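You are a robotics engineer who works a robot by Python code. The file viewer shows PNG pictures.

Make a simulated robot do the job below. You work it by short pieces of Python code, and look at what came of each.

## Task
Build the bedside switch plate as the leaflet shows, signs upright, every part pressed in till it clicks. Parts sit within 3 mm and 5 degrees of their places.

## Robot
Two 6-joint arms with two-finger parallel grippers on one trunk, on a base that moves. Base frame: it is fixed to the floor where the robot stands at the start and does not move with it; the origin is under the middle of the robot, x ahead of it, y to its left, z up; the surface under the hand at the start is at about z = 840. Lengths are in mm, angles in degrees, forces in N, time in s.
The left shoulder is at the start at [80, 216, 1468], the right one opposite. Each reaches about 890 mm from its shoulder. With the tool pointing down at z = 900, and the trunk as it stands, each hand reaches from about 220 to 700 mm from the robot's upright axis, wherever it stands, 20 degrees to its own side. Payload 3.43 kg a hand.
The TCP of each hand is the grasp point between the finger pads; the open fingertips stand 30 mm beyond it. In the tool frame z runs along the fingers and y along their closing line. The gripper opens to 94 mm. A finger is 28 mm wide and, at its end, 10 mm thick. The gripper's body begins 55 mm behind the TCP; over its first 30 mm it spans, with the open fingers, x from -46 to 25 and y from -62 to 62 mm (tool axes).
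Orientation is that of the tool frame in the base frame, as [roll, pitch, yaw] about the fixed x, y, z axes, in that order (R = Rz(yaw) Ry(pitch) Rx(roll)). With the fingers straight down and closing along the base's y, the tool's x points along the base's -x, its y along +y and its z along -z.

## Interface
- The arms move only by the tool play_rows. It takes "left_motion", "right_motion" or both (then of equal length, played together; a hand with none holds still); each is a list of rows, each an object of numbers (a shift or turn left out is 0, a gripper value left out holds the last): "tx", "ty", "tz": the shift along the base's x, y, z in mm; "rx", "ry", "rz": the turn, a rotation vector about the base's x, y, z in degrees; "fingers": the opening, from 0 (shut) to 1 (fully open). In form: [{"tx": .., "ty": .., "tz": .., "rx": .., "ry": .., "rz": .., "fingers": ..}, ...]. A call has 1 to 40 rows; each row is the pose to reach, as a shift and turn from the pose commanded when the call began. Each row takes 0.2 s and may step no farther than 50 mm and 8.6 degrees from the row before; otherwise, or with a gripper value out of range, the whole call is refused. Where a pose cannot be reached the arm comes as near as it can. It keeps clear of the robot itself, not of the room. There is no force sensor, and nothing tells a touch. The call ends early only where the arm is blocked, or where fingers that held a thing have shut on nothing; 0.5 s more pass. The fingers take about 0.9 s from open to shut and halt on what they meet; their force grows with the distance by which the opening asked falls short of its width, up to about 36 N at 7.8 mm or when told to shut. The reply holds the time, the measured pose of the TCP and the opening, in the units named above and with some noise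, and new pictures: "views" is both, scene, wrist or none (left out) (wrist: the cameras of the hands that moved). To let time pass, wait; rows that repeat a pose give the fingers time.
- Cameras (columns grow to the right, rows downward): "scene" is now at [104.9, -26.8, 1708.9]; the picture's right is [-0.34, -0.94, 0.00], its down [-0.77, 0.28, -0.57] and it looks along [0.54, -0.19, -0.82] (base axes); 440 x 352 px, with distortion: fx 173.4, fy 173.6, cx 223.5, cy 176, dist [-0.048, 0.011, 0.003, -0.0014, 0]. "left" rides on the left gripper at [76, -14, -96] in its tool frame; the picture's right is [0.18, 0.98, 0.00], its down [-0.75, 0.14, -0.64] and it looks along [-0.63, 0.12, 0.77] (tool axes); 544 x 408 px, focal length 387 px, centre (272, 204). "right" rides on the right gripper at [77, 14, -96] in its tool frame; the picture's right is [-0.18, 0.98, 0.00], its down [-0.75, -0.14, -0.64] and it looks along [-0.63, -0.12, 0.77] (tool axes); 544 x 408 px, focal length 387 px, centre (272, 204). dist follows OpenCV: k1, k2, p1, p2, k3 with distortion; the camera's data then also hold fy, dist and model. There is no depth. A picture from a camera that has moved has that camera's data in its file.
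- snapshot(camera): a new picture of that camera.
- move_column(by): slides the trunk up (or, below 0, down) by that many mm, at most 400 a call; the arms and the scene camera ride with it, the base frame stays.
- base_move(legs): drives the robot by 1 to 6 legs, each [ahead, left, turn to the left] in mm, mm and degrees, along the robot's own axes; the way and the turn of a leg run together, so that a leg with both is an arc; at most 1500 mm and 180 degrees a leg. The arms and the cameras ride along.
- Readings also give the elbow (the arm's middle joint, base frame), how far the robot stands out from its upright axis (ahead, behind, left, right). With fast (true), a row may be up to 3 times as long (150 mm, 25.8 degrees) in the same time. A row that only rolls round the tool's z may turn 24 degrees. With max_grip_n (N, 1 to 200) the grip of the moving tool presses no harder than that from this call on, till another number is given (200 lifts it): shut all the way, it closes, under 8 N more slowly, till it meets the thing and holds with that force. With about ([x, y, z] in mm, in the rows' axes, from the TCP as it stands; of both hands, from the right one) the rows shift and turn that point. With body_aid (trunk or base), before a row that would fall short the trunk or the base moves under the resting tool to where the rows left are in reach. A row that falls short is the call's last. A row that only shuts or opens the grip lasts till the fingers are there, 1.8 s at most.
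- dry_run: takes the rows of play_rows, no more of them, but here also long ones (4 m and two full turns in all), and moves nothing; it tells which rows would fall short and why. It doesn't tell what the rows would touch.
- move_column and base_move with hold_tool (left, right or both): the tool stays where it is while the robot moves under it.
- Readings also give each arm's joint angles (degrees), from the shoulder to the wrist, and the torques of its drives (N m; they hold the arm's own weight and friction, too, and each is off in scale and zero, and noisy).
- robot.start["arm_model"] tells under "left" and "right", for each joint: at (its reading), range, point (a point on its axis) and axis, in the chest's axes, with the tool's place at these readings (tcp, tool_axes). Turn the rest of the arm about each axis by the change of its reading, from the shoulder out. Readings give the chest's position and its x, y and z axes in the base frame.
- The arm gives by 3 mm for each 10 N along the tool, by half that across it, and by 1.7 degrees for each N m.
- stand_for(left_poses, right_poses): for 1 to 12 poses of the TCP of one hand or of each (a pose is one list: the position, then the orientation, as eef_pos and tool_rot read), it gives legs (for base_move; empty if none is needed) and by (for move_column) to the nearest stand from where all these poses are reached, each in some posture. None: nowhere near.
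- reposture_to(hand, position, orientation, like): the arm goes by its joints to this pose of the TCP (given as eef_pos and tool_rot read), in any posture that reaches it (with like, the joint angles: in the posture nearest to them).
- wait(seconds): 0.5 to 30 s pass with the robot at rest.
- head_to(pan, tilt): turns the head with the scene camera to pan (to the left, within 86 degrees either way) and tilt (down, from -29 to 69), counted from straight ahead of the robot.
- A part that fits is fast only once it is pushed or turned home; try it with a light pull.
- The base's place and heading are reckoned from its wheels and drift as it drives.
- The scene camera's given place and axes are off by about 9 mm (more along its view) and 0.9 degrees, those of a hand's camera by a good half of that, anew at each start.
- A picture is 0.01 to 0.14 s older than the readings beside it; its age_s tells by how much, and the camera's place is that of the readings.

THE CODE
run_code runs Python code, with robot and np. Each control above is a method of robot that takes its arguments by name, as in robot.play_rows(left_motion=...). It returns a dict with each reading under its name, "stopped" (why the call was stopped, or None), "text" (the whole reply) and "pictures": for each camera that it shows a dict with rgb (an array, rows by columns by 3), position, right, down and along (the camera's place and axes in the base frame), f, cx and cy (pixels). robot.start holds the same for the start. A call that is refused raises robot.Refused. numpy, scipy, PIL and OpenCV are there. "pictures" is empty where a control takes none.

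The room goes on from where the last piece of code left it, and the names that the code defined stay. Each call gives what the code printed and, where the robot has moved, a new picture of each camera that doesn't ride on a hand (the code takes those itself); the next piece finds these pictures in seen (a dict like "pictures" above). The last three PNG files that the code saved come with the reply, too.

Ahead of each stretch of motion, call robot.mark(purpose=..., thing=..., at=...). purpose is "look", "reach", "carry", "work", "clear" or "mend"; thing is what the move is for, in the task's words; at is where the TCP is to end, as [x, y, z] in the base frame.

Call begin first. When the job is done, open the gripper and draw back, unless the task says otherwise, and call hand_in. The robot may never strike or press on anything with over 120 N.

Request:
begin()

```text
The code runs in /workdir/runs/start0.
time: 0.0
left_eef_pos: [457.9, 49.7, 1000.6]
left_tool_rot: [-180.0, 0.1, 179.9]
left_finger_gap: 94.0
left_joint angles: [-23.6, 10.8, 0.0, 101.4, 0.0, -112.2, 23.6]
left_joint torques: [-0.94, 11.88, -0.3, 8.1, 0.23, 0.0, 0.09]
left_elbow: [176.2, 171.5, 1119.9]
right_eef_pos: [357.2, -292.7, 998.8]
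right_tool_rot: [-179.9, -0.1, -179.9]
right_finger_gap: 94.2
right_joint angles: [15.5, -8.5, 0.0, 123.6, -0.1, -115.0, -15.6]
right_joint torques: [0.18, 6.32, 0.02, 5.79, -0.05, -0.05, -0.02]
right_elbow: [62.2, -208.5, 1103.7]
trunk travel left (down, up): [-800.0, 40.0]
robot x, y, heading: [2.2, -1.5, -0.4]
stands out: [509.0, 332.0, 308.0, 355.0]
chest position: [0.1, 0.2, 1468.7]
chest axes: [[1.0, 0.0, -0.0002], [0.0, 1.0, 0.0], [0.0002, 0.0, 1.0]]
head pan, tilt: [-19.7, 55.2]
at 0 s; pictures: scene
```

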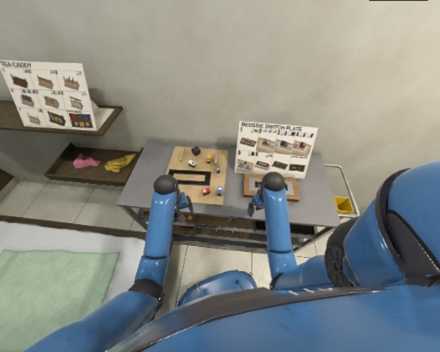

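```python
from PIL import Image
import cv2, json
print(robot.start.keys())
print(robot.start['text'])
print(robot.start['arm_model'])
def save(p,name,scale=2,crop=None):
    im=Image.fromarray(np.asarray(p['rgb']).astype(np.uint8))
    if crop: im=im.crop(crop)
    im=im.resize((int(im.width*scale),int(im.height*scale)),Image.LANCZOS)
    im.save(name)
P0={}
for c in ['scene','left','right']:
    r=robot.snapshot(camera=c)
    P0[c]=r['pictures'][c]
    print(c,{k:v for k,v in P0[c].items() if k!='rgb'})
save(P0['scene'],'s.png',6,(140,105,350,235))
save(P0['left'],'l.png',2.5)
save(P0['right'],'r.png',2.5)
```

```text
dict_keys(['stopped', 'text', 'time', 'left_eef_pos', 'left_tool_rot', 'left_finger_gap', 'left_joint angles', 'left_joint torques', 'left_elbow', 'right_eef_pos', 'right_tool_rot', 'right_finger_gap', 'right_joint angles', 'right_joint torques', 'right_elbow', 'trunk travel left (down, up)', 'robot x, y, heading', 'stands out', 'chest position', 'chest axes', 'head pan, tilt', 'pictures', 'arm_model'])
time: 0.0
left_eef_pos: [457.9, 49.7, 1000.6]
left_tool_rot: [-180.0, 0.1, 179.9]
left_finger_gap: 94.0
left_joint angles: [-23.6, 10.8, 0.0, 101.4, 0.0, -112.2, 23.6]
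left_joint torques: [-0.94, 11.88, -0.3, 8.1, 0.23, 0.0, 0.09]
left_elbow: [176.2, 171.5, 1119.9]
right_eef_pos: [357.2, -292.7, 998.8]
right_tool_rot: [-179.9, -0.1, -179.9]
right_finger_gap: 94.2
right_joint angles: [15.5, -8.5, 0.0, 123.6, -0.1, -115.0, -15.6]
right_joint torques: [0.18, 6.32, 0.02, 5.79, -0.05, -0.05, -0.02]
right_elbow: [62.2, -208.5, 1103.7]
trunk travel left (down, up): [-800.0, 40.0]
robot x, y, heading: [2.2, -1.5, -0.4]
stands out: [509.0, 332.0, 308.0, 355.0]
chest position: [0.1, 0.2, 1468.7]
chest axes: [[1.0, 0.0, -0.0002], [0.0, 1.0, 0.0], [0.0002, 0.0, 1.0]]
head pan, tilt: [-19.7, 55.2]
{'left': {'at': [-23.57, 10.82, 0.0, 101.42, 0.0, -112.23, 23.57], 'range': [[-107.0, 107.0], [-66.0, 124.0], [0.0, 0.0], [2.0, 147.0], [-164.0, 164.0], [-115.0, 115.0], [-172.0, 172.0]], 'point': [[79.7, 215.7, 102.1], [79.8, 215.7, 0.2], [98.5, 207.5, -106.6], [175.5, 173.9, -348.8], [274.5, 130.7, -344.6], [457.7, 50.8, -262.9], [457.7, 50.8, -332.9]], 'axis': [[-0.0002, 0.0, 1.0], [-0.3999, -0.9165, 0.0], [0.0, 0.0, 0.0], [-0.3999, -0.9165, 0.0], [-0.8483, 0.3702, -0.3786], [-0.3999, -0.9165, -0.0001], [-0.0002, 0.0, 1.0]], 'slides': [False, False, False, False, False, False, False], 'tcp': [457.8, 50.8, -467.9], 'tool_axes': [[-1.0, 0.0, -0.0002], [0.0, 1.0, 0.0], [0.0002, 0.0, -1.0]]}, 'right': {'at': [15.53, -8.55, 0.0, 123.59, -0.07, -114.98, -15.58], 'range': [[-107.0, 107.0], [-66.0, 124.0], [0.0, 0.0], [2.0, 147.0], [-164.0, 164.0], [-115.0, 115.0], [-172.0, 172.0]], 'point': [[79.7, -215.6, 102.1], [79.8, -215.6, 0.2], [64.2, -211.2, -107.3], [63.2, -211.0, -363.7], [167.0, -239.8, -354.2], [355.5, -292.2, -262.8], [355.5, -292.3, -332.8]], 'axis': [[0.0002, 0.0, -1.0], [-0.2677, -0.9635, 0.0], [0.0, 0.0, 0.0], [-0.2677, -0.9635, 0.0], [0.8729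, -0.2425, 0.4234], [-0.2682, -0.9634, 0.001], [0.0009, -0.0013, -1.0]], 'slides': [False, False, False, False, False, False, False], 'tcp': [355.6, -292.4, -467.8], 'tool_axes': [[-1.0, -0.0004, -0.0009], [-0.0004, 1.0, -0.0013], [0.0009, -0.0013, -1.0]]}}
scene {'position': array([ 104.9,  -26.8, 1708.9]), 'right': array([-0.3366, -0.9416,  0.    ]), 'down': array([-0.7732,  0.2764, -0.5708]), 'along': array([ 0.5375, -0.1922, -0.8211]), 'f': 173.4, 'cx': 223.5, 'cy': 176.0, 'fy': 173.6, 'dist': array([-0.048 ,  0.011 ,  0.003 , -0.0014,  0.    ]), 'model': 'radial', 'age_s': 0.097}
left {'position': array([ 382.1,   36.8, 1095.7]), 'right': array([-1.849e-01,  9.827e-01,  3.000e-04]), 'down': array([0.7543, 0.1417, 0.641 ]), 'along': array([ 0.6299,  0.1187, -0.7675]), 'f': 387.1, 'cx': 272.0, 'cy': 204.0, 'age_s': 0.084}
right {'position': array([ 279.8, -277.7, 1097. ]), 'right': array([ 0.1841,  0.9829, -0.0021]), 'down': array([ 0.7524, -0.1395,  0.6437]), 'along': array([ 0.6324, -0.1201, -0.7653]), 'f': 387.1, 'cx': 272.0, 'cy': 204.0, 'age_s': 0.073}
at 0 s; pictures: s.png, l.png, r.png
```

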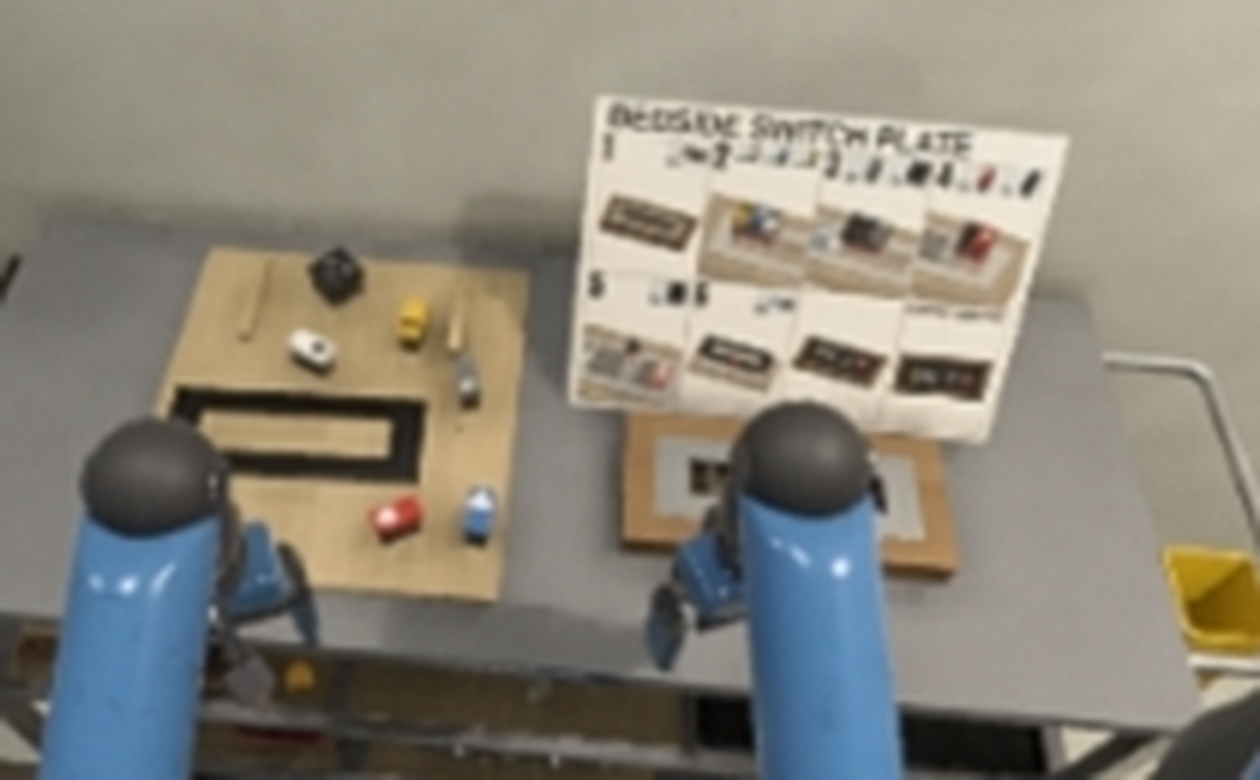

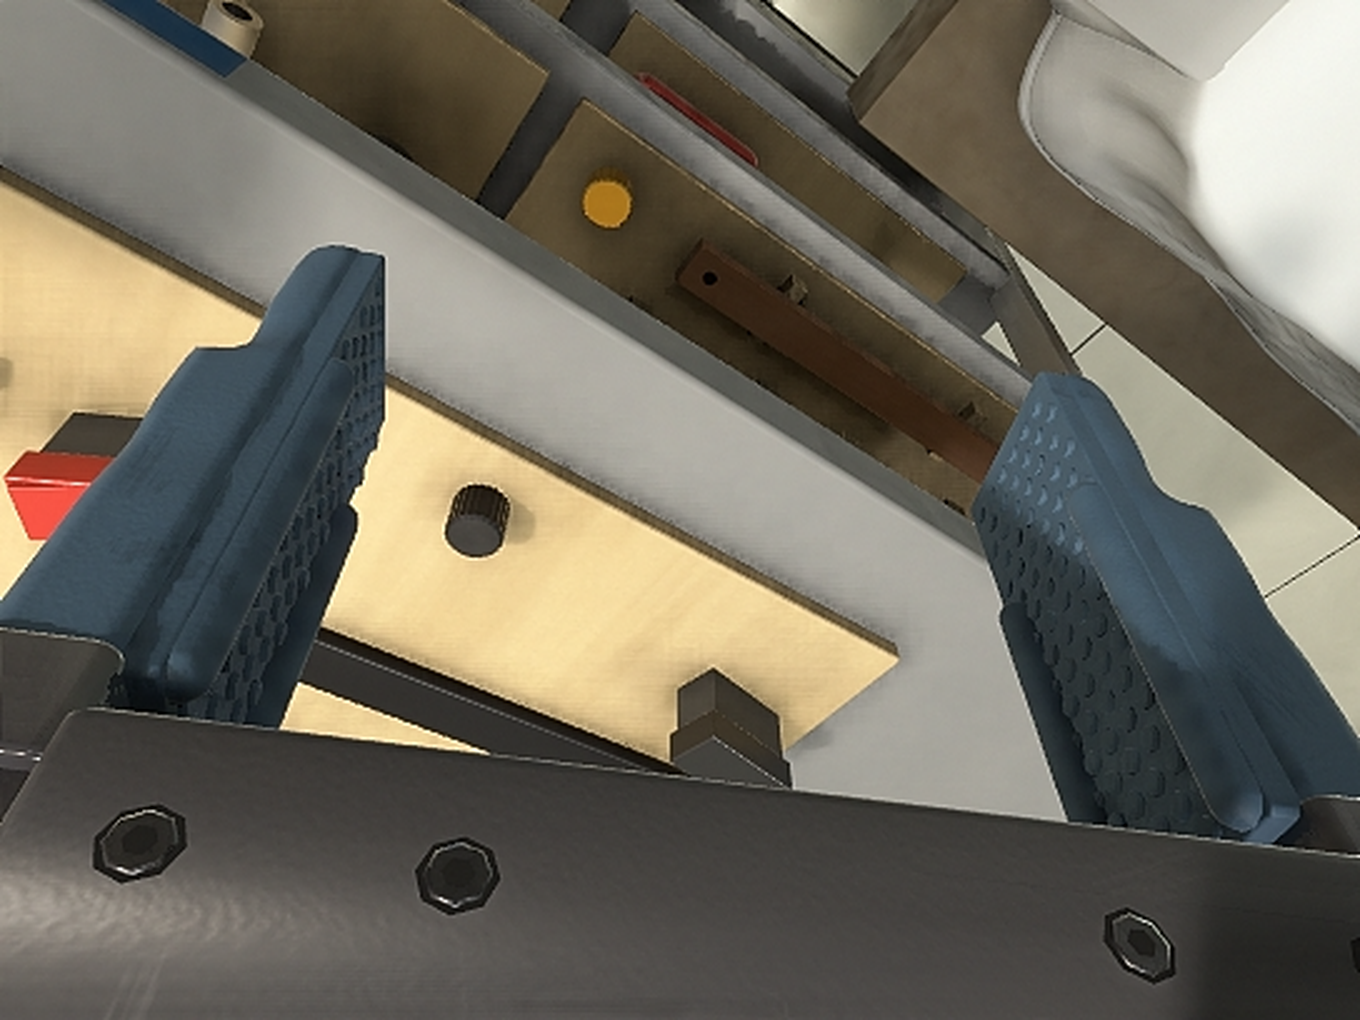

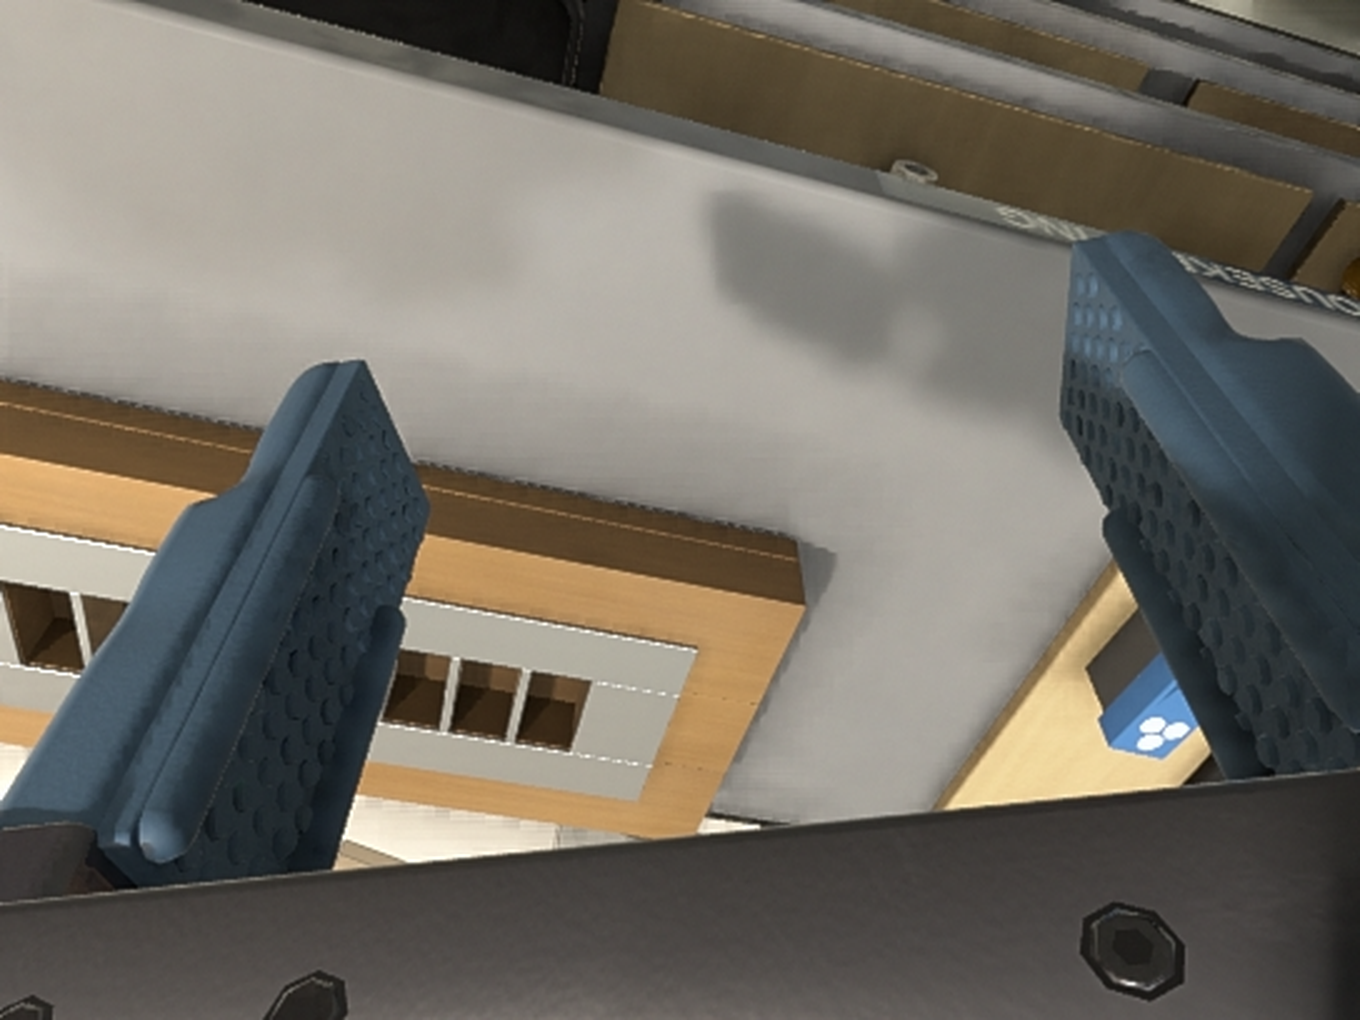

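```python
from scipy.spatial.transform import Rotation as Rot
def ray(p,u,v):
    f=p['f'];fy=p.get('fy',f)
    if 'dist' in p and p['dist'] is not None:
        K=np.array([[f,0,p['cx']],[0,fy,p['cy']],[0,0,1.]])
        x,y=cv2.undistortPoints(np.array([[[u,v]]],float),K,np.array(p['dist'],float))[0,0]
    else:
        x=(u-p['cx'])/f;y=(v-p['cy'])/fy
    d=np.array(p['along'])+x*np.array(p['right'])+y*np.array(p['down'])
    return np.array(p['position'],float),d/np.linalg.norm(d)
def hit(p,u,v,z):
    o,d=ray(p,u,v);return o+d*(z-o[2])/d[2]
def proj(p,X):
    X=np.atleast_2d(np.array(X,float))-np.array(p['position'])
    z=X@np.array(p['along']);x=X@np.array(p['right'])/z;y=X@np.array(p['down'])/z
    f=p['f'];fy=p.get('fy',f)
    if 'dist' in p and p['dist'] is not None:
        k1,k2,p1,p2,k3=p['dist'];r2=x*x+y*y;s=1+k1*r2+k2*r2*r2+k3*r2**3
        x,y=x*s+2*p1*x*y+p2*(r2+2*x*x),y*s+p1*(r2+2*y*y)+2*p2*x*y
    return np.stack([p['cx']+f*x,p['cy']+fy*y],1)
np.set_printoptions(precision=1,suppress=True)
S=P0['scene']
def sp(u,v,z): return hit(S,140+u/6,105+v/6,z)
for n,u,v,z in [('leaf BL',570,402,840),('leaf BR',987,442,840),('fix FL',622,540,870),('fix FR',955,567,870),('fix BL',627,413,870),('board FR',497,598,846),('board BR',530,270,846),('board BL',212,247,846),('blue',480,510,870),('red',397,515,870),('grey',467,380,870),('yellow',412,318,870),('white',312,347,870),('dark',337,270,870),('frame BR',425,402,850),('frame FR',418,478,850),('frame BL',177,388,850),('cart FR',1195,722,840),('cart BR',1085,298,840),('cart F',350,635,840),('cart BL',52,215,840)]:
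    print(n,sp(u,v,z))
for z in [1000,1050,1100]:
    print(z,sp(598,97,z),sp(1067,137,z))
R=P0['right'];L=P0['left']
for n,u,v,z in [('fix FL top',804,603,865),('fix FL bot',797,540,840),('gp FL',697,647,865),('gp BL',640,800,865),('blue',1160,735,875),('edge',1000,238,840),('edge',300,45,840)]:
    print(n,hit(R,u/2.5,v/2.5,z))
for n,u,v,z in [('knob',472,535,860),('board FL',898,657,846),('dark',730,770,875),('red',30,490,875)]:
    print(n,hit(L,u/2.5,v/2.5,z))
```

```text
leaf BL [ 678.1 -307.6  840. ]
leaf BR [ 489.1 -690.1  840. ]
fix FL [ 497.6 -284.6  870. ]
fix FR [ 369.8 -558.8  870. ]
fix BL [ 626.8 -346.1  870. ]
board FR [ 492.5 -161.6  846. ]
board BR [ 860.8 -331.9  846. ]
board BL [1019.2    0.4  846. ]
blue [ 571.2 -172.8  870. ]
red [592.  -98.6 870. ]
grey [ 719.1 -209.8  870. ]
yellow [ 817.  -181.3  870. ]
white [814.3 -72.  870. ]
dark [ 911.4 -123.8  870. ]
frame BR [ 721.4 -164.8  850. ]
frame FR [ 636.4 -131.2  850. ]
frame BL [825.5  71.8 850. ]
cart FR [ 178.6 -692.9  840. ]
cart BR [ 618.2 -914.7  840. ]
cart F [505.3 -26.8 840. ]
cart BL [1145.7  172.5  840. ]
1000 [ 938.9 -435.8 1000. ] [ 718.6 -881.4 1000. ]
1050 [ 880.1 -406.9 1050. ] [ 675.3 -821.2 1050. ]
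1100 [ 821.3 -378.1 1100. ] [ 632.  -760.9 1100. ]
fix FL top [ 519.9 -280.2  865. ]
fix FL bot [ 513.5 -279.6  840. ]
gp FL [ 535.2 -319.9  865. ]
gp BL [ 624.5 -359.8  865. ]
blue [ 603.3 -157.1  875. ]
edge [ 410.6 -211.4  840. ]
edge [ 327.3 -382.8  840. ]
knob [598.4   8.9 860. ]
board FL [644.  171.5 846. ]
dark [687.2 113.7 875. ]
red [ 590.8 -117.   875. ]
at 0 s; pictures: none, as the robot has not moved
```

```python
def snap(c,n=1):
    ps=[robot.snapshot(camera=c) for i in range(n)]
    p=dict(ps[-1]['pictures'][c])
    p['rgb']=np.clip(np.mean([q['pictures'][c]['rgb'] for q in ps],0)+.5,0,255).astype(np.uint8)
    for k in ['position','right','down','along']:
        p[k]=np.mean([q['pictures'][c][k] for q in ps],0)
    p['r']=ps
    return p
S=snap('scene',6)
print(S['r'][-1]['text'])
print(S['r'][-1].keys())
save(S,'s.png',3.5)
save(S,'s2.png',14,(230,115,325,185))
save(S,'s3.png',7,(110,190,330,330))
```

```text
taken
dict_keys(['stopped', 'text', 'taken', 'pictures'])
at 0 s; pictures: s.png, s2.png, s3.png
```

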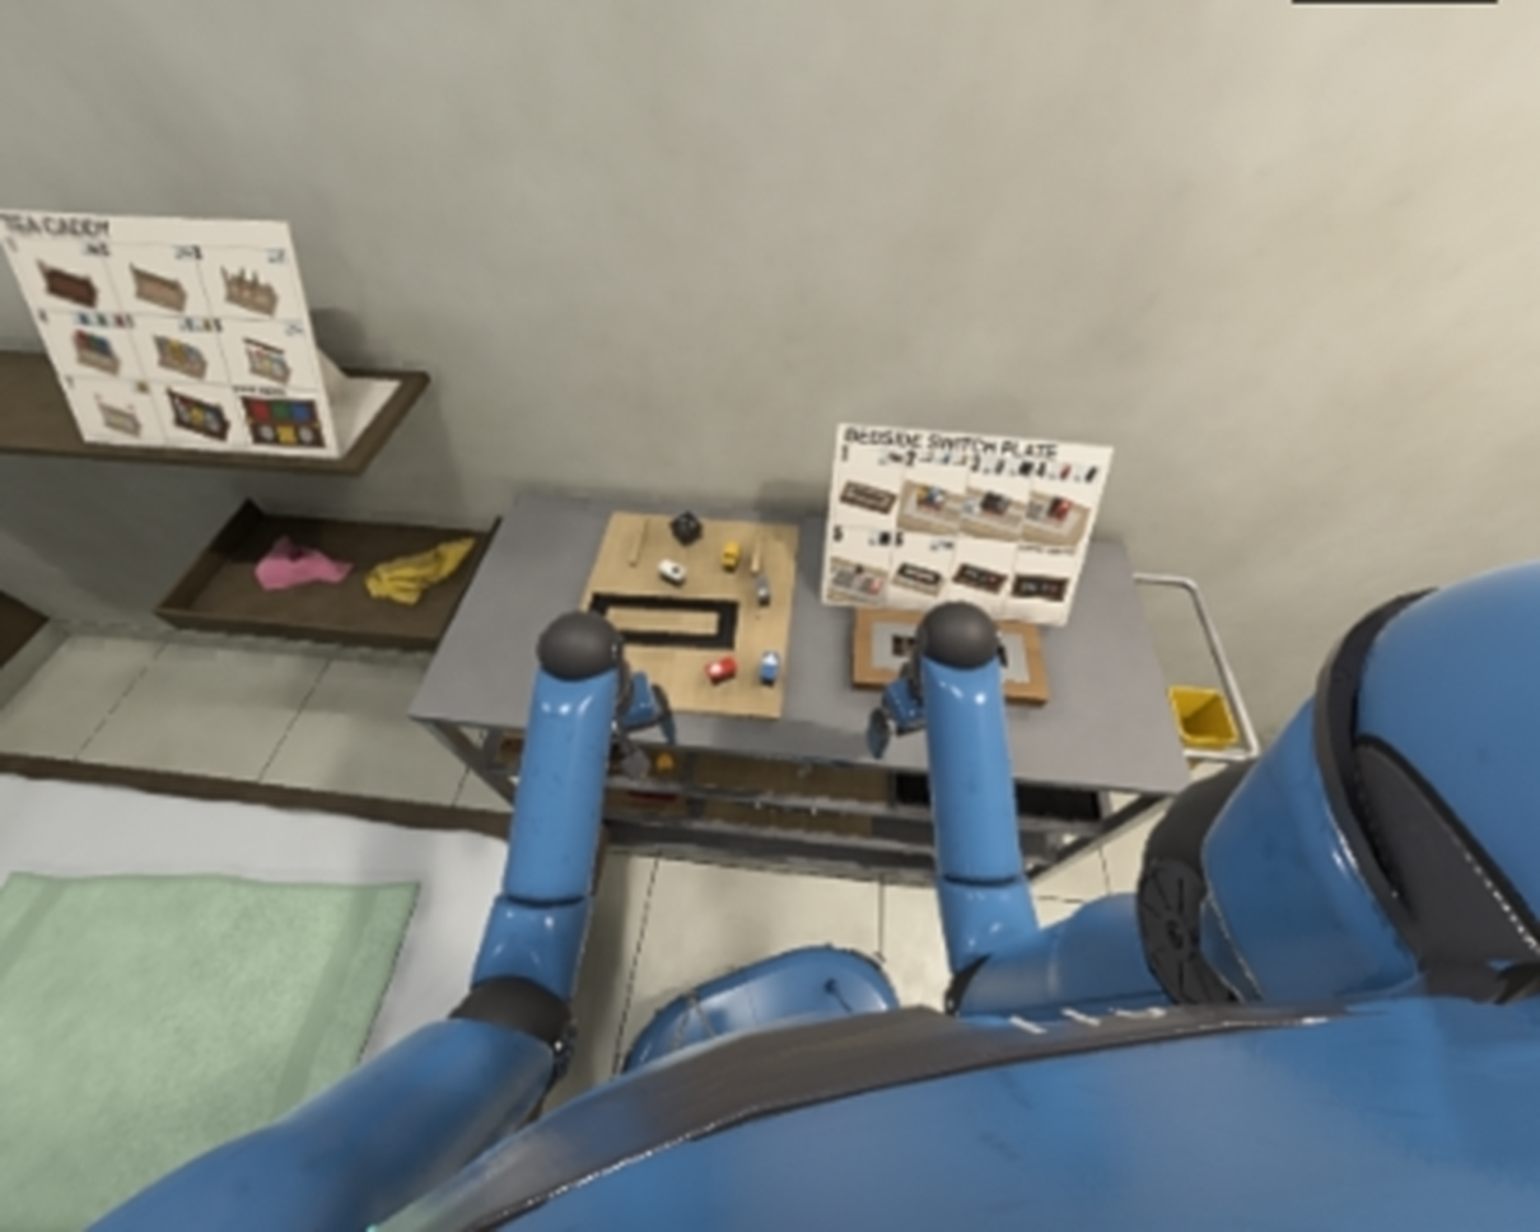

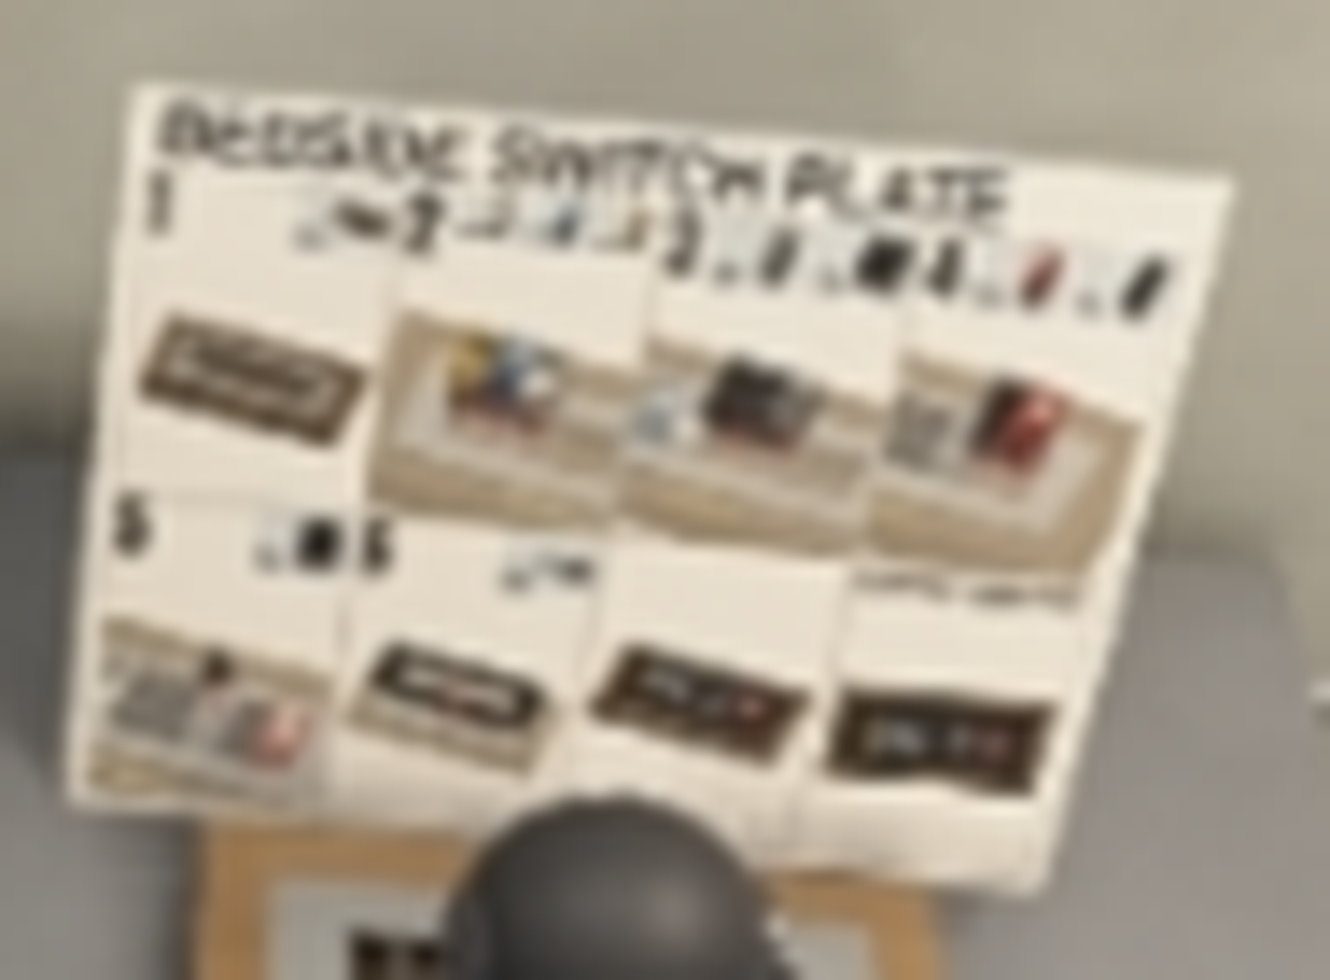

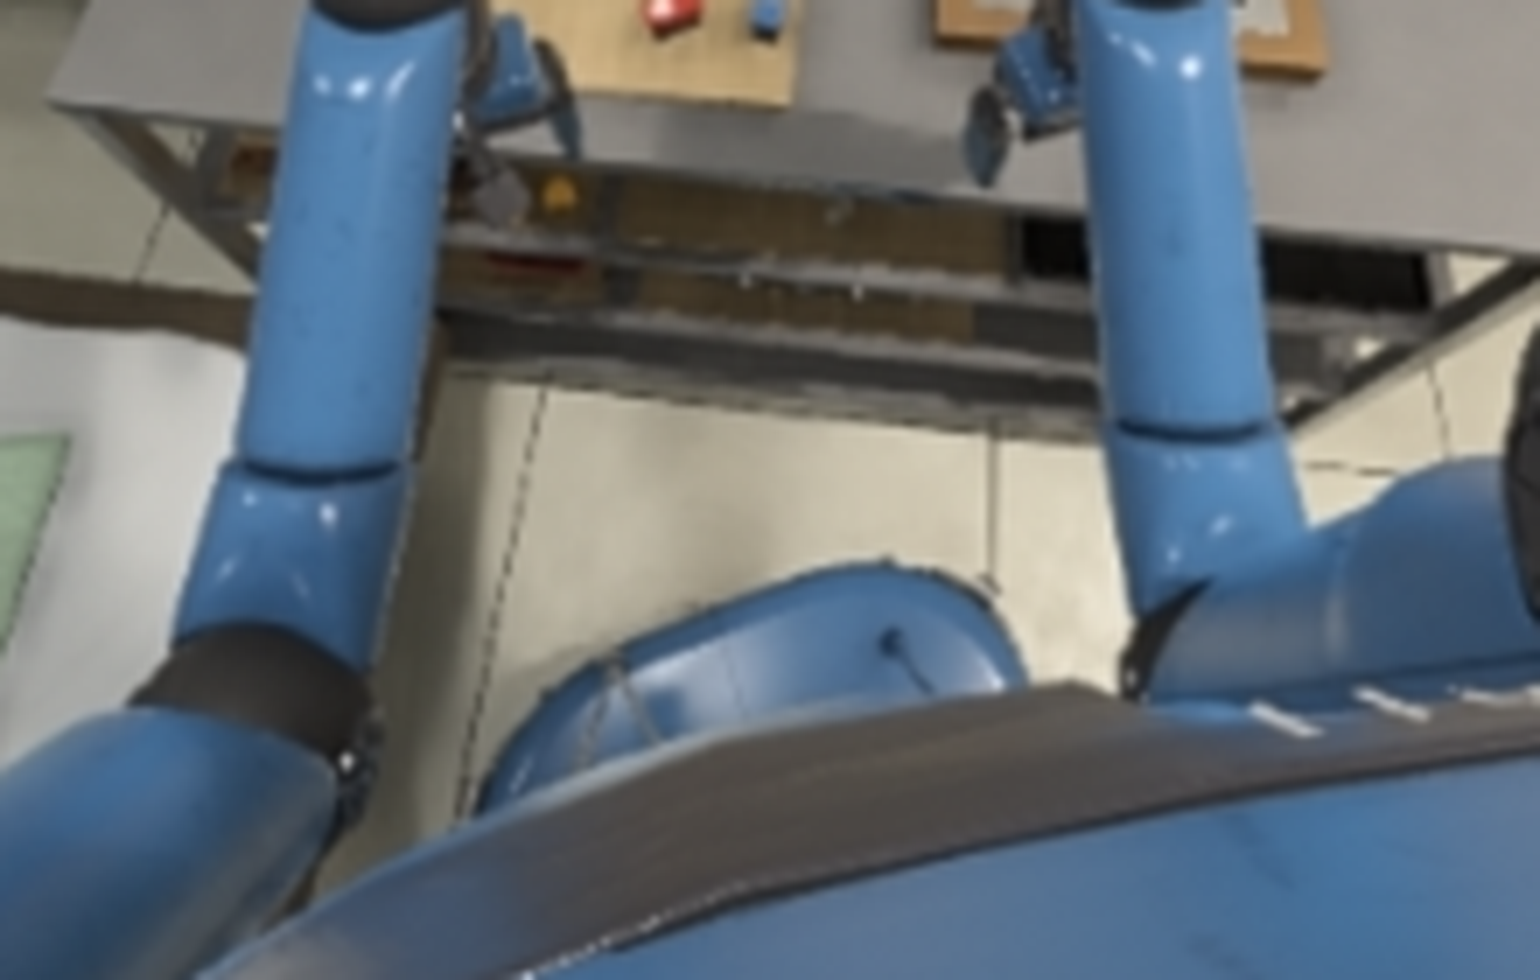

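```python
TH=np.radians(-25.5)
A=np.array([np.cos(TH),np.sin(TH),0]);B=np.array([-np.sin(TH),np.cos(TH),0])
def ab(X): return np.array([X@A,X@B,X[2]])
def xy(a,b,z): return a*A+b*B+np.array([0,0,z])
def s3(u,v,z): return hit(S,110+u/7,190+v/7,z)
for z in [100,200,300]:
    print('z',z)
    for u,v in [(478,805),(545,700),(690,615),(800,575),(880,562),(950,575),(1000,610),(1027,680)]:
        X=s3(u,v,z);print(X,ab(X),np.hypot(*X[:2]).round())
for z in [100,150,200]:
    print('cart low',ab(s3(550,375,z)),ab(s3(1090,438,z)))
for z in [300,400,500]:
    print('bed',ab(s3(445,320,z)),ab(s3(425,460,z)),ab(s3(305,900,z)),ab(hit(L,852/2.5,100/2.5,z)))
print('cart corners',ab(s3(50,100,840)),ab(sp(1195,722,840)))
for u,v in [(0,0),(240,80),(980,560)]: print(ab(hit(L,u/2.5,v/2.5,840)))
for u,v in [(300,45),(1000,238)]: print(ab(hit(R,u/2.5,v/2.5,840)))
parts={}
for n,u,v,z in [('blue',480,510,875),('red',397,515,875),('grey',467,380,875),('yellow',412,318,875),('white',312,347,875),('dark',337,270,875),('frame BR',425,402,850),('frame FR',418,478,850),('frame BL',177,388,850),('leaf BL',570,402,840),('leaf BR',987,442,840),('leaf BL',570,402,900),('leaf BR',987,442,900)]:
    parts[n]=sp(u,v,z);print(n,ab(parts[n]))
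poses=[list(xy(a,b,z))+[180,0,180-25.5-90] for a,b,z in [(890,290,895),(890,290,940),(570,400,895),(570,400,950),(668,-100,900),(668,-250,900),(668,-250,960),(535,265,885)]]
print(robot.stand_for(left_poses=poses))
print(robot.stand_for(right_poses=poses))
```

```text
z 100
[158.1 316.  100. ] [  6.7 353.3 100. ] 353.0
[229.  224.9 100. ] [109.8 301.6 100. ] 321.0
[255.2  47.  100. ] [210.1 152.3 100. ] 260.0
[251.3 -86.7 100. ] [264.2  29.9 100. ] 266.0
[ 232.2 -180.3  100. ] [287.2 -62.8 100. ] 294.0
[ 191.3 -252.7  100. ] [ 281.4 -145.7  100. ] 317.0
[ 138.  -292.8  100. ] [ 250.6 -204.9  100. ] 324.0
[  63.8 -292.3  100. ] [ 183.4 -236.4  100. ] 299.0
z 200
[154.8 294.7 200. ] [ 12.9 332.6 200. ] 333.0
[221.3 209.3 200. ] [109.6 284.2 200. ] 305.0
[245.9  42.5 200. ] [203.6 144.2 200. ] 250.0
[242.2 -83.  200. ] [254.4  29.3 200. ] 256.0
[ 224.3 -170.8  200. ] [275.9 -57.6 200. ] 282.0
[ 185.9 -238.6  200. ] [ 270.5 -135.3  200. ] 302.0
[ 135.9 -276.3  200. ] [ 241.6 -190.8  200. ] 308.0
[  66.3 -275.8  200. ] [ 178.6 -220.4  200. ] 284.0
z 300
[151.5 273.4 300. ] [ 19.1 312.  300. ] 313.0
[213.6 193.7 300. ] [109.4 266.7 300. ] 288.0
[236.5  37.9 300. ] [197.2 136.  300. ] 240.0
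[233.1 -79.3 300. ] [244.5  28.8 300. ] 246.0
[ 216.3 -161.2  300. ] [264.7 -52.4 300. ] 270.0
[ 180.5 -224.6  300. ] [ 259.6 -125.   300. ] 288.0
[ 133.9 -259.7  300. ] [ 232.6 -176.8  300. ] 292.0
[  68.9 -259.3  300. ] [ 173.8 -204.4  300. ] 268.0
cart low [457.4 370.1 100. ] [ 450.  -314.4  100. ]
cart low [446.5 359.3 150. ] [ 439.3 -304.   150. ]
cart low [435.6 348.4 200. ] [ 428.7 -293.6  200. ]
bed [460.6 459.7 300. ] [312.  442.6 300. ] [-68.8 452.8 300. ] [443.9 450.5 300. ]
bed [435.5 428.5 400. ] [297.4 412.7 400. ] [-56.4 422.2 400. ] [429.5 418.7 400. ]
bed [410.3 397.4 500. ] [282.8 382.8 500. ] [-44.  391.5 500. ] [415.  386.9 500. ]
cart corners [458.2 650.9 840. ] [ 459.5 -548.5  840. ]
[469.   98.8 840. ]
[453.  151.6 840. ]
[456.7 424.8 840. ]
[ 460.2 -204.6  840. ]
[461.6 -14.1 840. ]
blue [587.1  89.5 875. ]
red [574. 165. 875.]
grey [735.6 119.6 875. ]
yellow [811.2 187.1 875. ]
white [762. 284. 875.]
dark [871.3 279.1 875. ]
frame BR [722.1 161.9 850. ]
frame FR [630.9 155.5 850. ]
frame BL [714.2 420.2 850. ]
leaf BL [744.5  14.3 840. ]
leaf BR [ 738.6 -412.3  840. ]
leaf BL [700.4  14.8 900. ]
leaf BR [ 694.9 -382.4  900. ]
{'stopped': None, 'text': 'legs: None\nby: None', 'legs': None, 'by': None, 'pictures': {}}
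{'stopped': None, 'text': 'legs: None\nby: None', 'legs': None, 'by': None, 'pictures': {}}
at 0 s; pictures: scene
```

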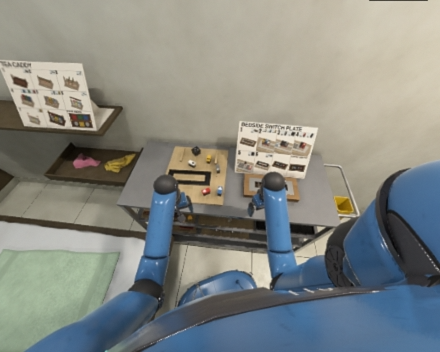

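```python
def show(r,keys=('time','left_eef_pos','left_tool_rot','left_finger_gap','left_joint angles','left_joint torques','right_eef_pos','right_tool_rot','right_joint angles','chest position','robot x, y, heading')):
    print('stopped:',r['stopped'])
    for k in keys:
        if k in r: print(' ',k,r[k])
tgt=xy(135,-35,0)[:2];h0=np.radians(-0.4);h1=np.radians(-51.0);th=h1-h0
def R2(t): return np.array([[np.cos(t),-np.sin(t)],[np.sin(t),np.cos(t)]])
d=R2(-h0)@(tgt-np.array([2.2,-1.5]))
v=R2(-th/2)@d/(np.sin(th/2)/(th/2))
print(v,np.degrees(th))
e=tgt+R2(h1)@np.array([457,52])
robot.mark(purpose='reach',thing='parts of the bedside switch plate',at=[float(e[0]),float(e[1]),1000.])
last=robot.base_move(legs=[[float(v[0]),float(v[1]),float(np.degrees(th))]])
print(last['text'])
robot.mark(purpose='look',thing='parts and switch plate',at=[float(x) for x in last['left_eef_pos']])
last=robot.head_to(pan=38,tilt=60)
print(last['text'])
S1=snap('scene',4);L1=snap('left',3)
save(S1,'s.png',6,(110,90,340,240));save(L1,'l.png',2.5)
```

```text
[136.9 -35.3] -50.6
time: 2.9
left_eef_pos: [438.2, -410.7, 999.0]
left_tool_rot: [180.0, 0.1, 129.3]
left_finger_gap: 94.0
left_joint angles: [-23.6, 10.8, 0.0, 101.4, 0.0, -112.2, 23.6]
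left_joint torques: [-1.01, 11.47, -0.15, 8.19, 0.28, 0.03, 0.05]
left_elbow: [354.5, -116.4, 1120.8]
right_eef_pos: [108.3, -547.6, 1000.1]
right_tool_rot: [-179.9, 0.1, 129.3]
right_finger_gap: 94.2
right_joint angles: [15.5, -8.6, 0.0, 123.6, -0.1, -115.0, -15.6]
right_joint torques: [0.07, 6.34, -0.16, 5.76, -0.12, -0.06, -0.02]
right_elbow: [-12.4, -269.5, 1103.4]
trunk travel left (down, up): [-800.0, 40.0]
robot x, y, heading: [108.7, -85.6, -50.6]
stands out: [509.0, 364.0, 381.0, 354.0]
chest position: [108.9, -86.7, 1467.9]
chest axes: [[0.6317, -0.7752, -0.0001], [0.7752, 0.6317, -0.0007], [0.0005, 0.0004, 1.0]]
head pan, tilt: [-19.7, 55.2]
time: 4.5
left_eef_pos: [437.8, -411.2, 999.0]
left_tool_rot: [180.0, 0.1, 129.3]
left_finger_gap: 94.0
left_joint angles: [-23.6, 10.8, 0.0, 101.4, 0.0, -112.2, 23.6]
left_joint torques: [-0.98, 12.05, -0.31, 7.95, 0.21, -0.01, 0.07]
left_elbow: [354.5, -116.4, 1120.8]
right_eef_pos: [107.9, -549.3, 1000.4]
right_tool_rot: [-179.9, 0.1, 129.3]
right_finger_gap: 94.2
right_joint angles: [15.5, -8.5, 0.0, 123.6, -0.1, -115.0, -15.6]
right_joint torques: [0.3, 6.27, -0.03, 5.67, -0.03, -0.06, -0.04]
right_elbow: [-12.4, -269.5, 1103.4]
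trunk travel left (down, up): [-800.0, 40.0]
robot x, y, heading: [108.7, -85.7, -50.6]
stands out: [509.0, 364.0, 381.0, 355.0]
chest position: [109.3, -88.0, 1467.9]
chest axes: [[0.632, -0.775, -0.0002], [0.775, 0.632, 0.0001], [0.0, -0.0002, 1.0]]
head pan, tilt: [38.0, 59.9]
at 5 s; pictures: scene, s.png, l.png
```

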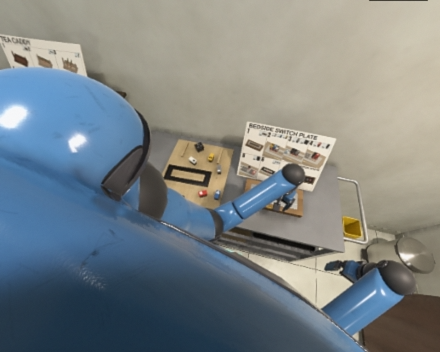

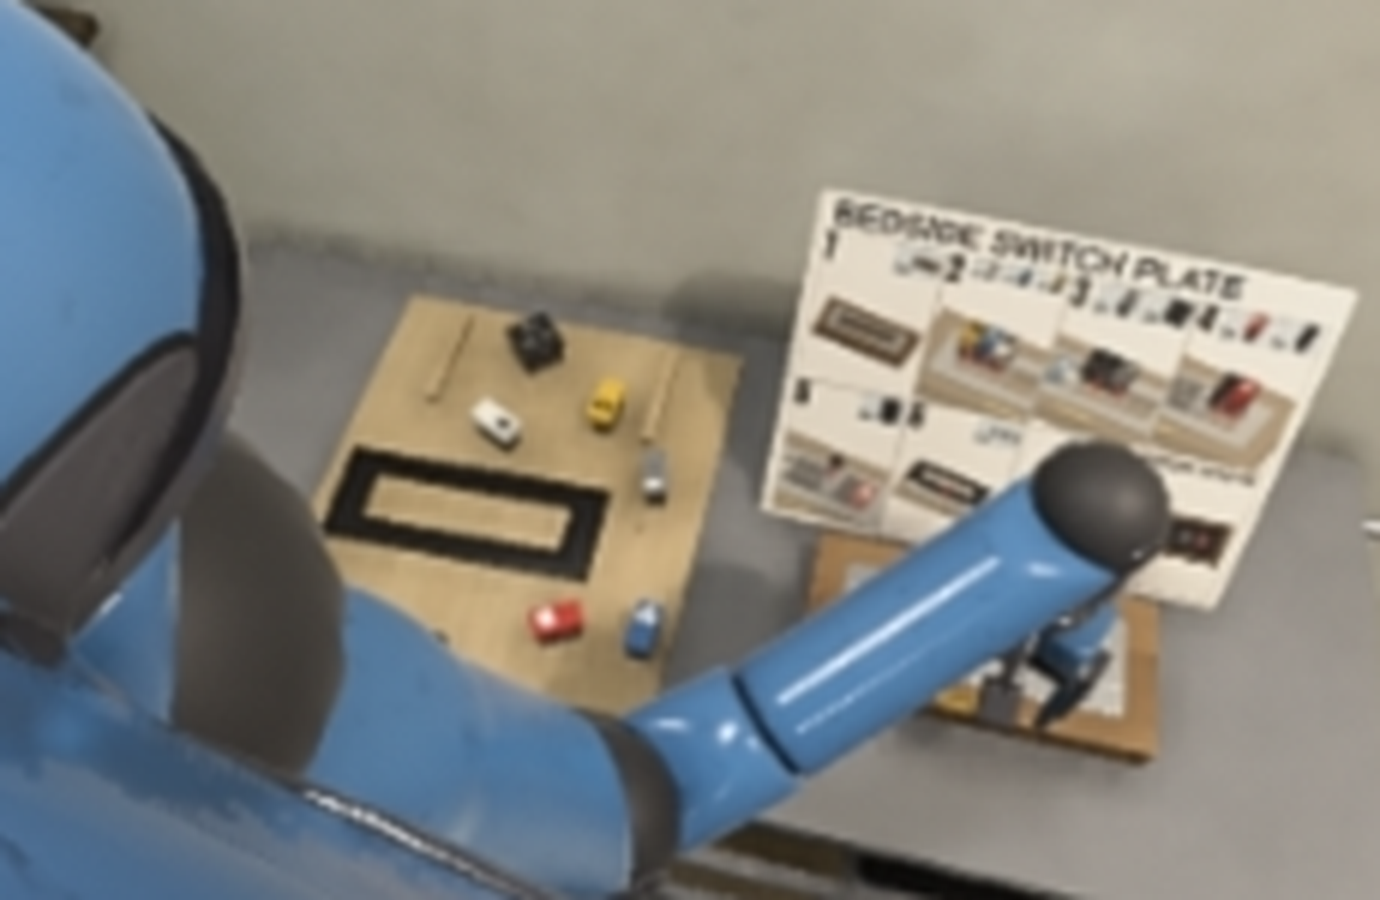

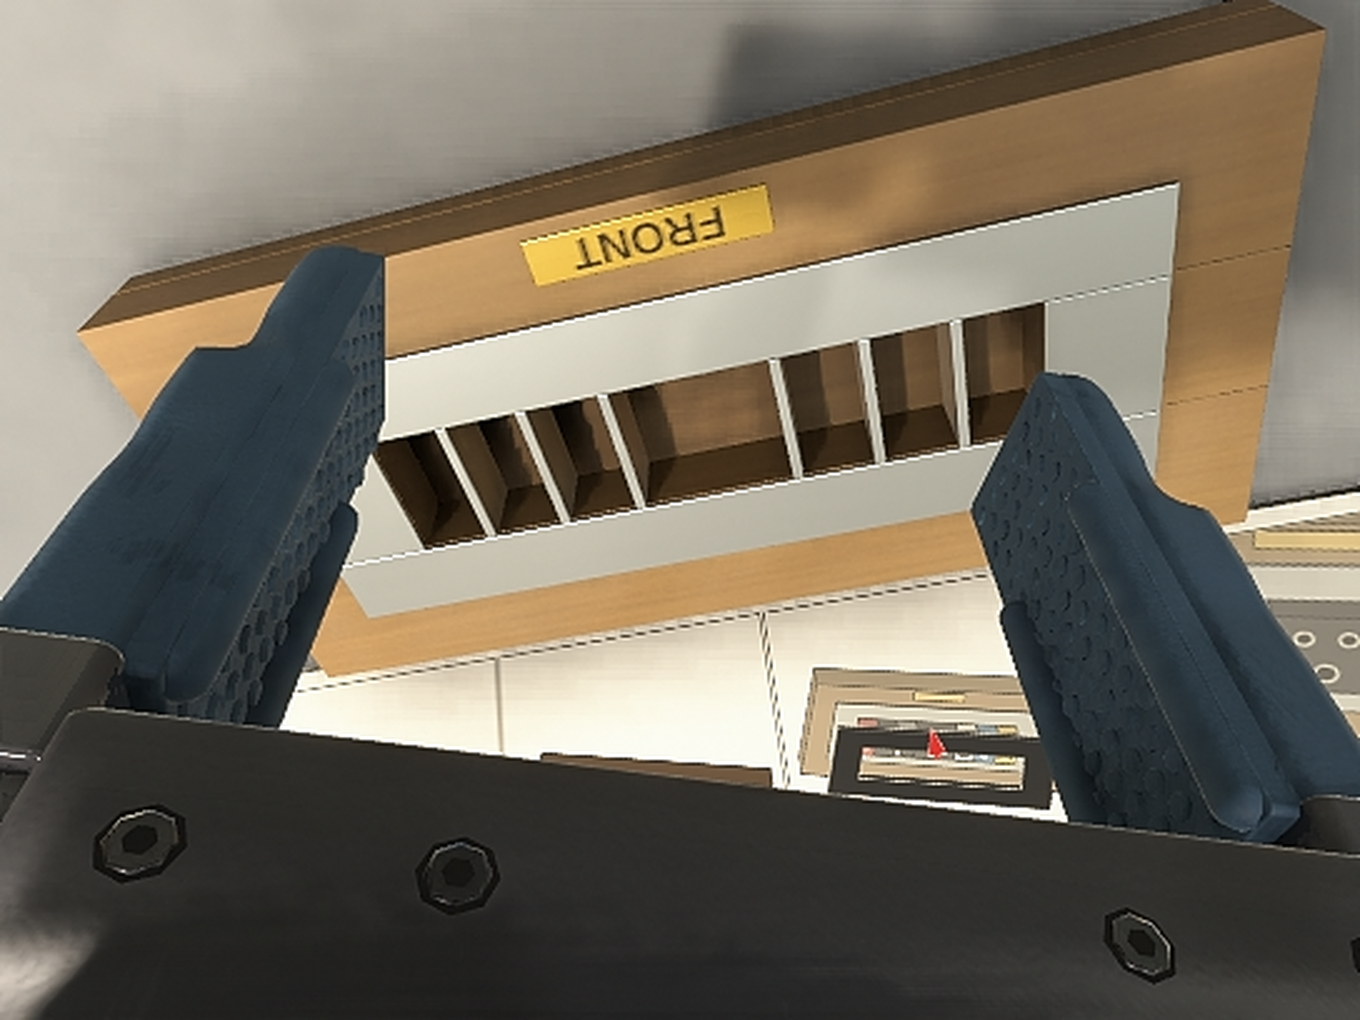

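```python
def tri(obs):
    M=np.zeros((3,3));b=np.zeros(3);rs=[]
    for p,u,v in obs:
        o,d=ray(p,u,v);Q=np.eye(3)-np.outer(d,d);M+=Q;b+=Q@o;rs.append((o,Q))
    X=np.linalg.solve(M,b)
    return X,np.array([np.linalg.norm(Q@(X-o)) for o,Q in rs])
LC={}
for n,(u0,v0),(u1,v1) in [('TL',(598,97),(823,190)),('TR',(1067,137),(1357,290)),('BL',(570,402),(763,511)),('BR',(987,442),(1213,608))]:
    X,e=tri([(S,140+u0/6-.5,105+v0/6-.5),(S1,110+u1/6-.5,90+v1/6-.5)]);LC[n]=X;print(n,ab(X),e)
    print([ab(hit(S1,110+u1/6-.5,90+v1/6-.5,z)) for z in (840,1080,1120)])
np.set_printoptions(precision=4,suppress=True)
for q in L1['r']: print(q['pictures']['left']['position'],q['pictures']['left']['along'])
print(q['taken'])
np.set_printoptions(precision=1,suppress=True)
for z in (860,865,870,875):
    print(z,[ab(hit(L1,u/2.5,v/2.5,z)) for u,v in [(1325,31),(78,330),(328,676),(1246,520)]])
print([ab(hit(L1,u/2.5,v/2.5,840)) for u,v in [(132,277),(1272,0),(1300,503)]])
```

```text
TL [ 943.1   10.6 1070.6] [5. 5.]
[array([1196.8,   19. ,  840. ]), array([ 929.1,    5.6, 1080. ]), array([ 884.5,    3.4, 1120. ])]
TR [ 856.9 -394.7 1135.4] [6.2 6.2]
[array([1182.1, -595.7,  840. ]), array([ 918.5, -438.1, 1080. ]), array([ 874.6, -411.8, 1120. ])]
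BL [761.   13.5 819.6] [4.4 4.4]
[array([747. ,   8.5, 840. ]), array([ 604.4,   -1.9, 1080. ]), array([ 580.7,   -3.7, 1120. ])]
BR [ 723.7 -402.1  864.4] [4.2 4.2]
[array([ 737.4, -417.5,  840. ]), array([ 597.5, -309.5, 1080. ]), array([ 574.2, -291.5, 1120. ])]
[ 378.4 -358.7 1097.2] [ 0.491  -0.4136 -0.7667]
[ 378.4 -358.7 1097.2] [ 0.491  -0.4136 -0.7667]
[ 378.4 -358.7 1097.2] [ 0.491  -0.4136 -0.7667]

860 [array([588.7, -34. , 860. ]), array([ 583. , -355.4,  860. ]), array([ 732.8, -358.4,  860. ]), array([738.8, -35.3, 860. ])]
865 [array([586.7, -36.7, 865. ]), array([ 581.2, -351.3,  865. ]), array([ 727.8, -354.3,  865. ]), array([733.7, -38. , 865. ])]
870 [array([584.7, -39.3, 870. ]), array([ 579.3, -347.2,  870. ]), array([ 722.8, -350.1,  870. ]), array([728.5, -40.6, 870. ])]
875 [array([582.8, -42. , 875. ]), array([ 577.5, -343.1,  875. ]), array([ 717.8, -345.9,  875. ]), array([723.4, -43.3, 875. ])]
[array([ 579.4, -345.7,  840. ]), array([585.8, -36.8, 840. ]), array([755.8,  -7.6, 840. ])]
at 5 s; pictures: none, as the robot has not moved
```

```python
from scipy.spatial.transform import Slerp
def rpy2R(e): return Rot.from_euler('xyz',e,degrees=True)
def tool_from_cam(p,side='left'):
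    C=np.stack([p['right'],p['down'],p['along']],1)
    Rt=Rot.from_matrix(C@CT[side].T)
    return np.array(p['position'])-Rt.apply(CP[side]),Rt
CT={};CP={}
# camera in tool frame from readings
Rt=rpy2R(last['left_tool_rot']);C=np.stack([L1['right'],L1['down'],L1['along']],1)
np.set_printoptions(precision=4,suppress=True)
print(Rt.inv().as_matrix()@C,Rt.inv().apply(L1['position']-np.array(last['left_eef_pos'])))
Rt0=rpy2R(robot.start['left_tool_rot']);C0=np.stack([L['right'],L['down'],L['along']],1)
print(Rt0.inv().as_matrix()@C0,Rt0.inv().apply(L['position']-np.array(robot.start['left_eef_pos'])))
np.set_printoptions(precision=1,suppress=True)
CT['left']=Rot.from_matrix(Rt.inv().as_matrix()@C).as_matrix();CP['left']=np.array([76.5,-14.2,-96.3])
RC=Rot.from_euler('z',TH)   # cart -> base
def down(yaw): return rpy2R([180,0,180+np.degrees(TH)+yaw])  # yaw 0: camera on robot side looking along +a
cmd={'left':[np.array([438.2,-410.9,999.7]),rpy2R([180,0,129.3])],'right':[np.array([108,-548.5,1000.]),rpy2R([180,0,129.3])]}
fing={'left':1.,'right':1.}
def rows_of(poses,side='left'):
    p0,R0=cmd[side];rows=[]
    for p,Rr,f in poses:
        t=np.array(p)-p0;rv=(Rr*R0.inv()).as_rotvec(degrees=True)
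        r=dict(tx=float(t[0]),ty=float(t[1]),tz=float(t[2]),rx=float(rv[0]),ry=float(rv[1]),rz=float(rv[2]))
        if f is not None: r['fingers']=float(f)
        rows.append(r)
    return rows
def path(wps,side='left',step=40,astep=8,f=None,smooth=0.6,ease=True):
    # wps: list of (pos,Rot); corner-rounded, eased
    ps=[cmd[side][0]]+[np.array(w[0],float) for w in wps];Rs=[cmd[side][1]]+[w[1] for w in wps]
    c=[max(np.linalg.norm(ps[i+1]-ps[i])/step,(Rs[i+1]*Rs[i].inv()).magnitude()*57.3/astep,1e-3) for i in range(len(wps))]
    s=np.r_[0,np.cumsum(c)];T=s[-1];sl=Slerp(s,Rot.concatenate(Rs));ps=np.array(ps)
    n=int(np.ceil(T+(1 if ease and T>1 else 0)));w=np.ones(n)
    if ease and n>2: w[0]=w[-1]=.5
    ts=np.cumsum(w)/w.sum()*T;out=[]
    for t in ts:
        h=min(smooth,t,T-t);tt=np.clip(t+np.linspace(-h,h,9),0,T)
        p=np.array([np.interp(tt,s,ps[:,k]).mean() for k in range(3)])
        out.append((p,sl(min(t,T)),f))
    return out
LOG=[]
def play(poses,side='left',**kw):
    global last
    last=robot.play_rows(**{side+'_motion':rows_of(poses,side)},**kw)
    if last['stopped']: print('STOPPED',last['text'])
    else: cmd[side]=[np.array(poses[-1][0],float),poses[-1][1]]
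    e=np.array(last[side+'_eef_pos']);er=(rpy2R(last[side+'_tool_rot'])*poses[-1][1].inv()).as_rotvec(degrees=True)
    LOG.append((poses[-1],last))
    print('t',last['time'],'tcp(ab)',ab(e),'err',ab(e-poses[-1][0]),'rot err',ab(er),'gap',last[side+'_finger_gap'],'chest z',last['chest position'][2],'\n  q',last[side+'_joint angles'],'tau',last[side+'_joint torques'])
    return last
def dry(poses,side='left'):
    print(robot.dry_run(**{side+'_motion':rows_of(poses,side)})['text'])
def mark(purpose,thing,p): robot.mark(purpose=purpose,thing=thing,at=[round(float(x),1) for x in p])
def campose(c_ab,yaw,pitch):
    al=np.array([np.cos(np.radians(pitch)),0,-np.sin(np.radians(pitch))]);ri=np.array([0,1.,0]);dn=np.cross(al,ri)
    C=(RC*Rot.from_euler('z',yaw,degrees=True)).as_matrix()@np.stack([ri,dn,al],1)
    return dict(position=xy(*c_ab),right=C[:,0],down=C[:,1],along=C[:,2],f=387.1,cx=272.,cy=204.)
def cam_of(p,Rr):
    C=Rr.as_matrix()@CT['left']
    return dict(position=p+Rr.apply(CP['left']),right=C[:,0],down=C[:,1],along=C[:,2],f=387.1,cx=272.,cy=204.)
def leaf(s,t): return xy(750+150*t,8-426*s,840+260*t)
cp=campose((585,-255,1045),-10,17)
im=cv2.resize(L1['rgb'],None,fx=2,fy=2)
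for i in range(4):
    for j,(t0,t1) in enumerate([(0.47,.88),(0.03,.45)]):
        q=proj(cp,[leaf(i/4,t0),leaf((i+1)/4,t0),leaf((i+1)/4,t1),leaf(i/4,t1)])*2
        cv2.polylines(im,[q.astype(np.int32)],True,(255,0,0),2);cv2.putText(im,str(1+i+4*j),tuple(q.mean(0).astype(int)),0,1,(0,255,0),2)
Image.fromarray(im).save('a.png')
pl,Rl=tool_from_cam(cp);print(ab(pl),Rl.as_euler('xyz',degrees=True))
dry(path([(pl,Rl)]))
```

```text
[[ 0.1823 -0.755  -0.6297]
 [ 0.9834  0.1389  0.118 ]
 [-0.0016 -0.6407  0.7678]] [ 78.0779 -12.7136 -98.3364]
[[ 0.1866 -0.7552 -0.6284]
 [ 0.9824  0.143   0.1198]
 [-0.0006 -0.6397  0.7686]] [ 75.6113 -13.0323 -95.2321]
[ 701.  -275.6 1006.9] [173.3  32.5 132. ]
every row is in reach
at 5 s; pictures: scene, a.png
```

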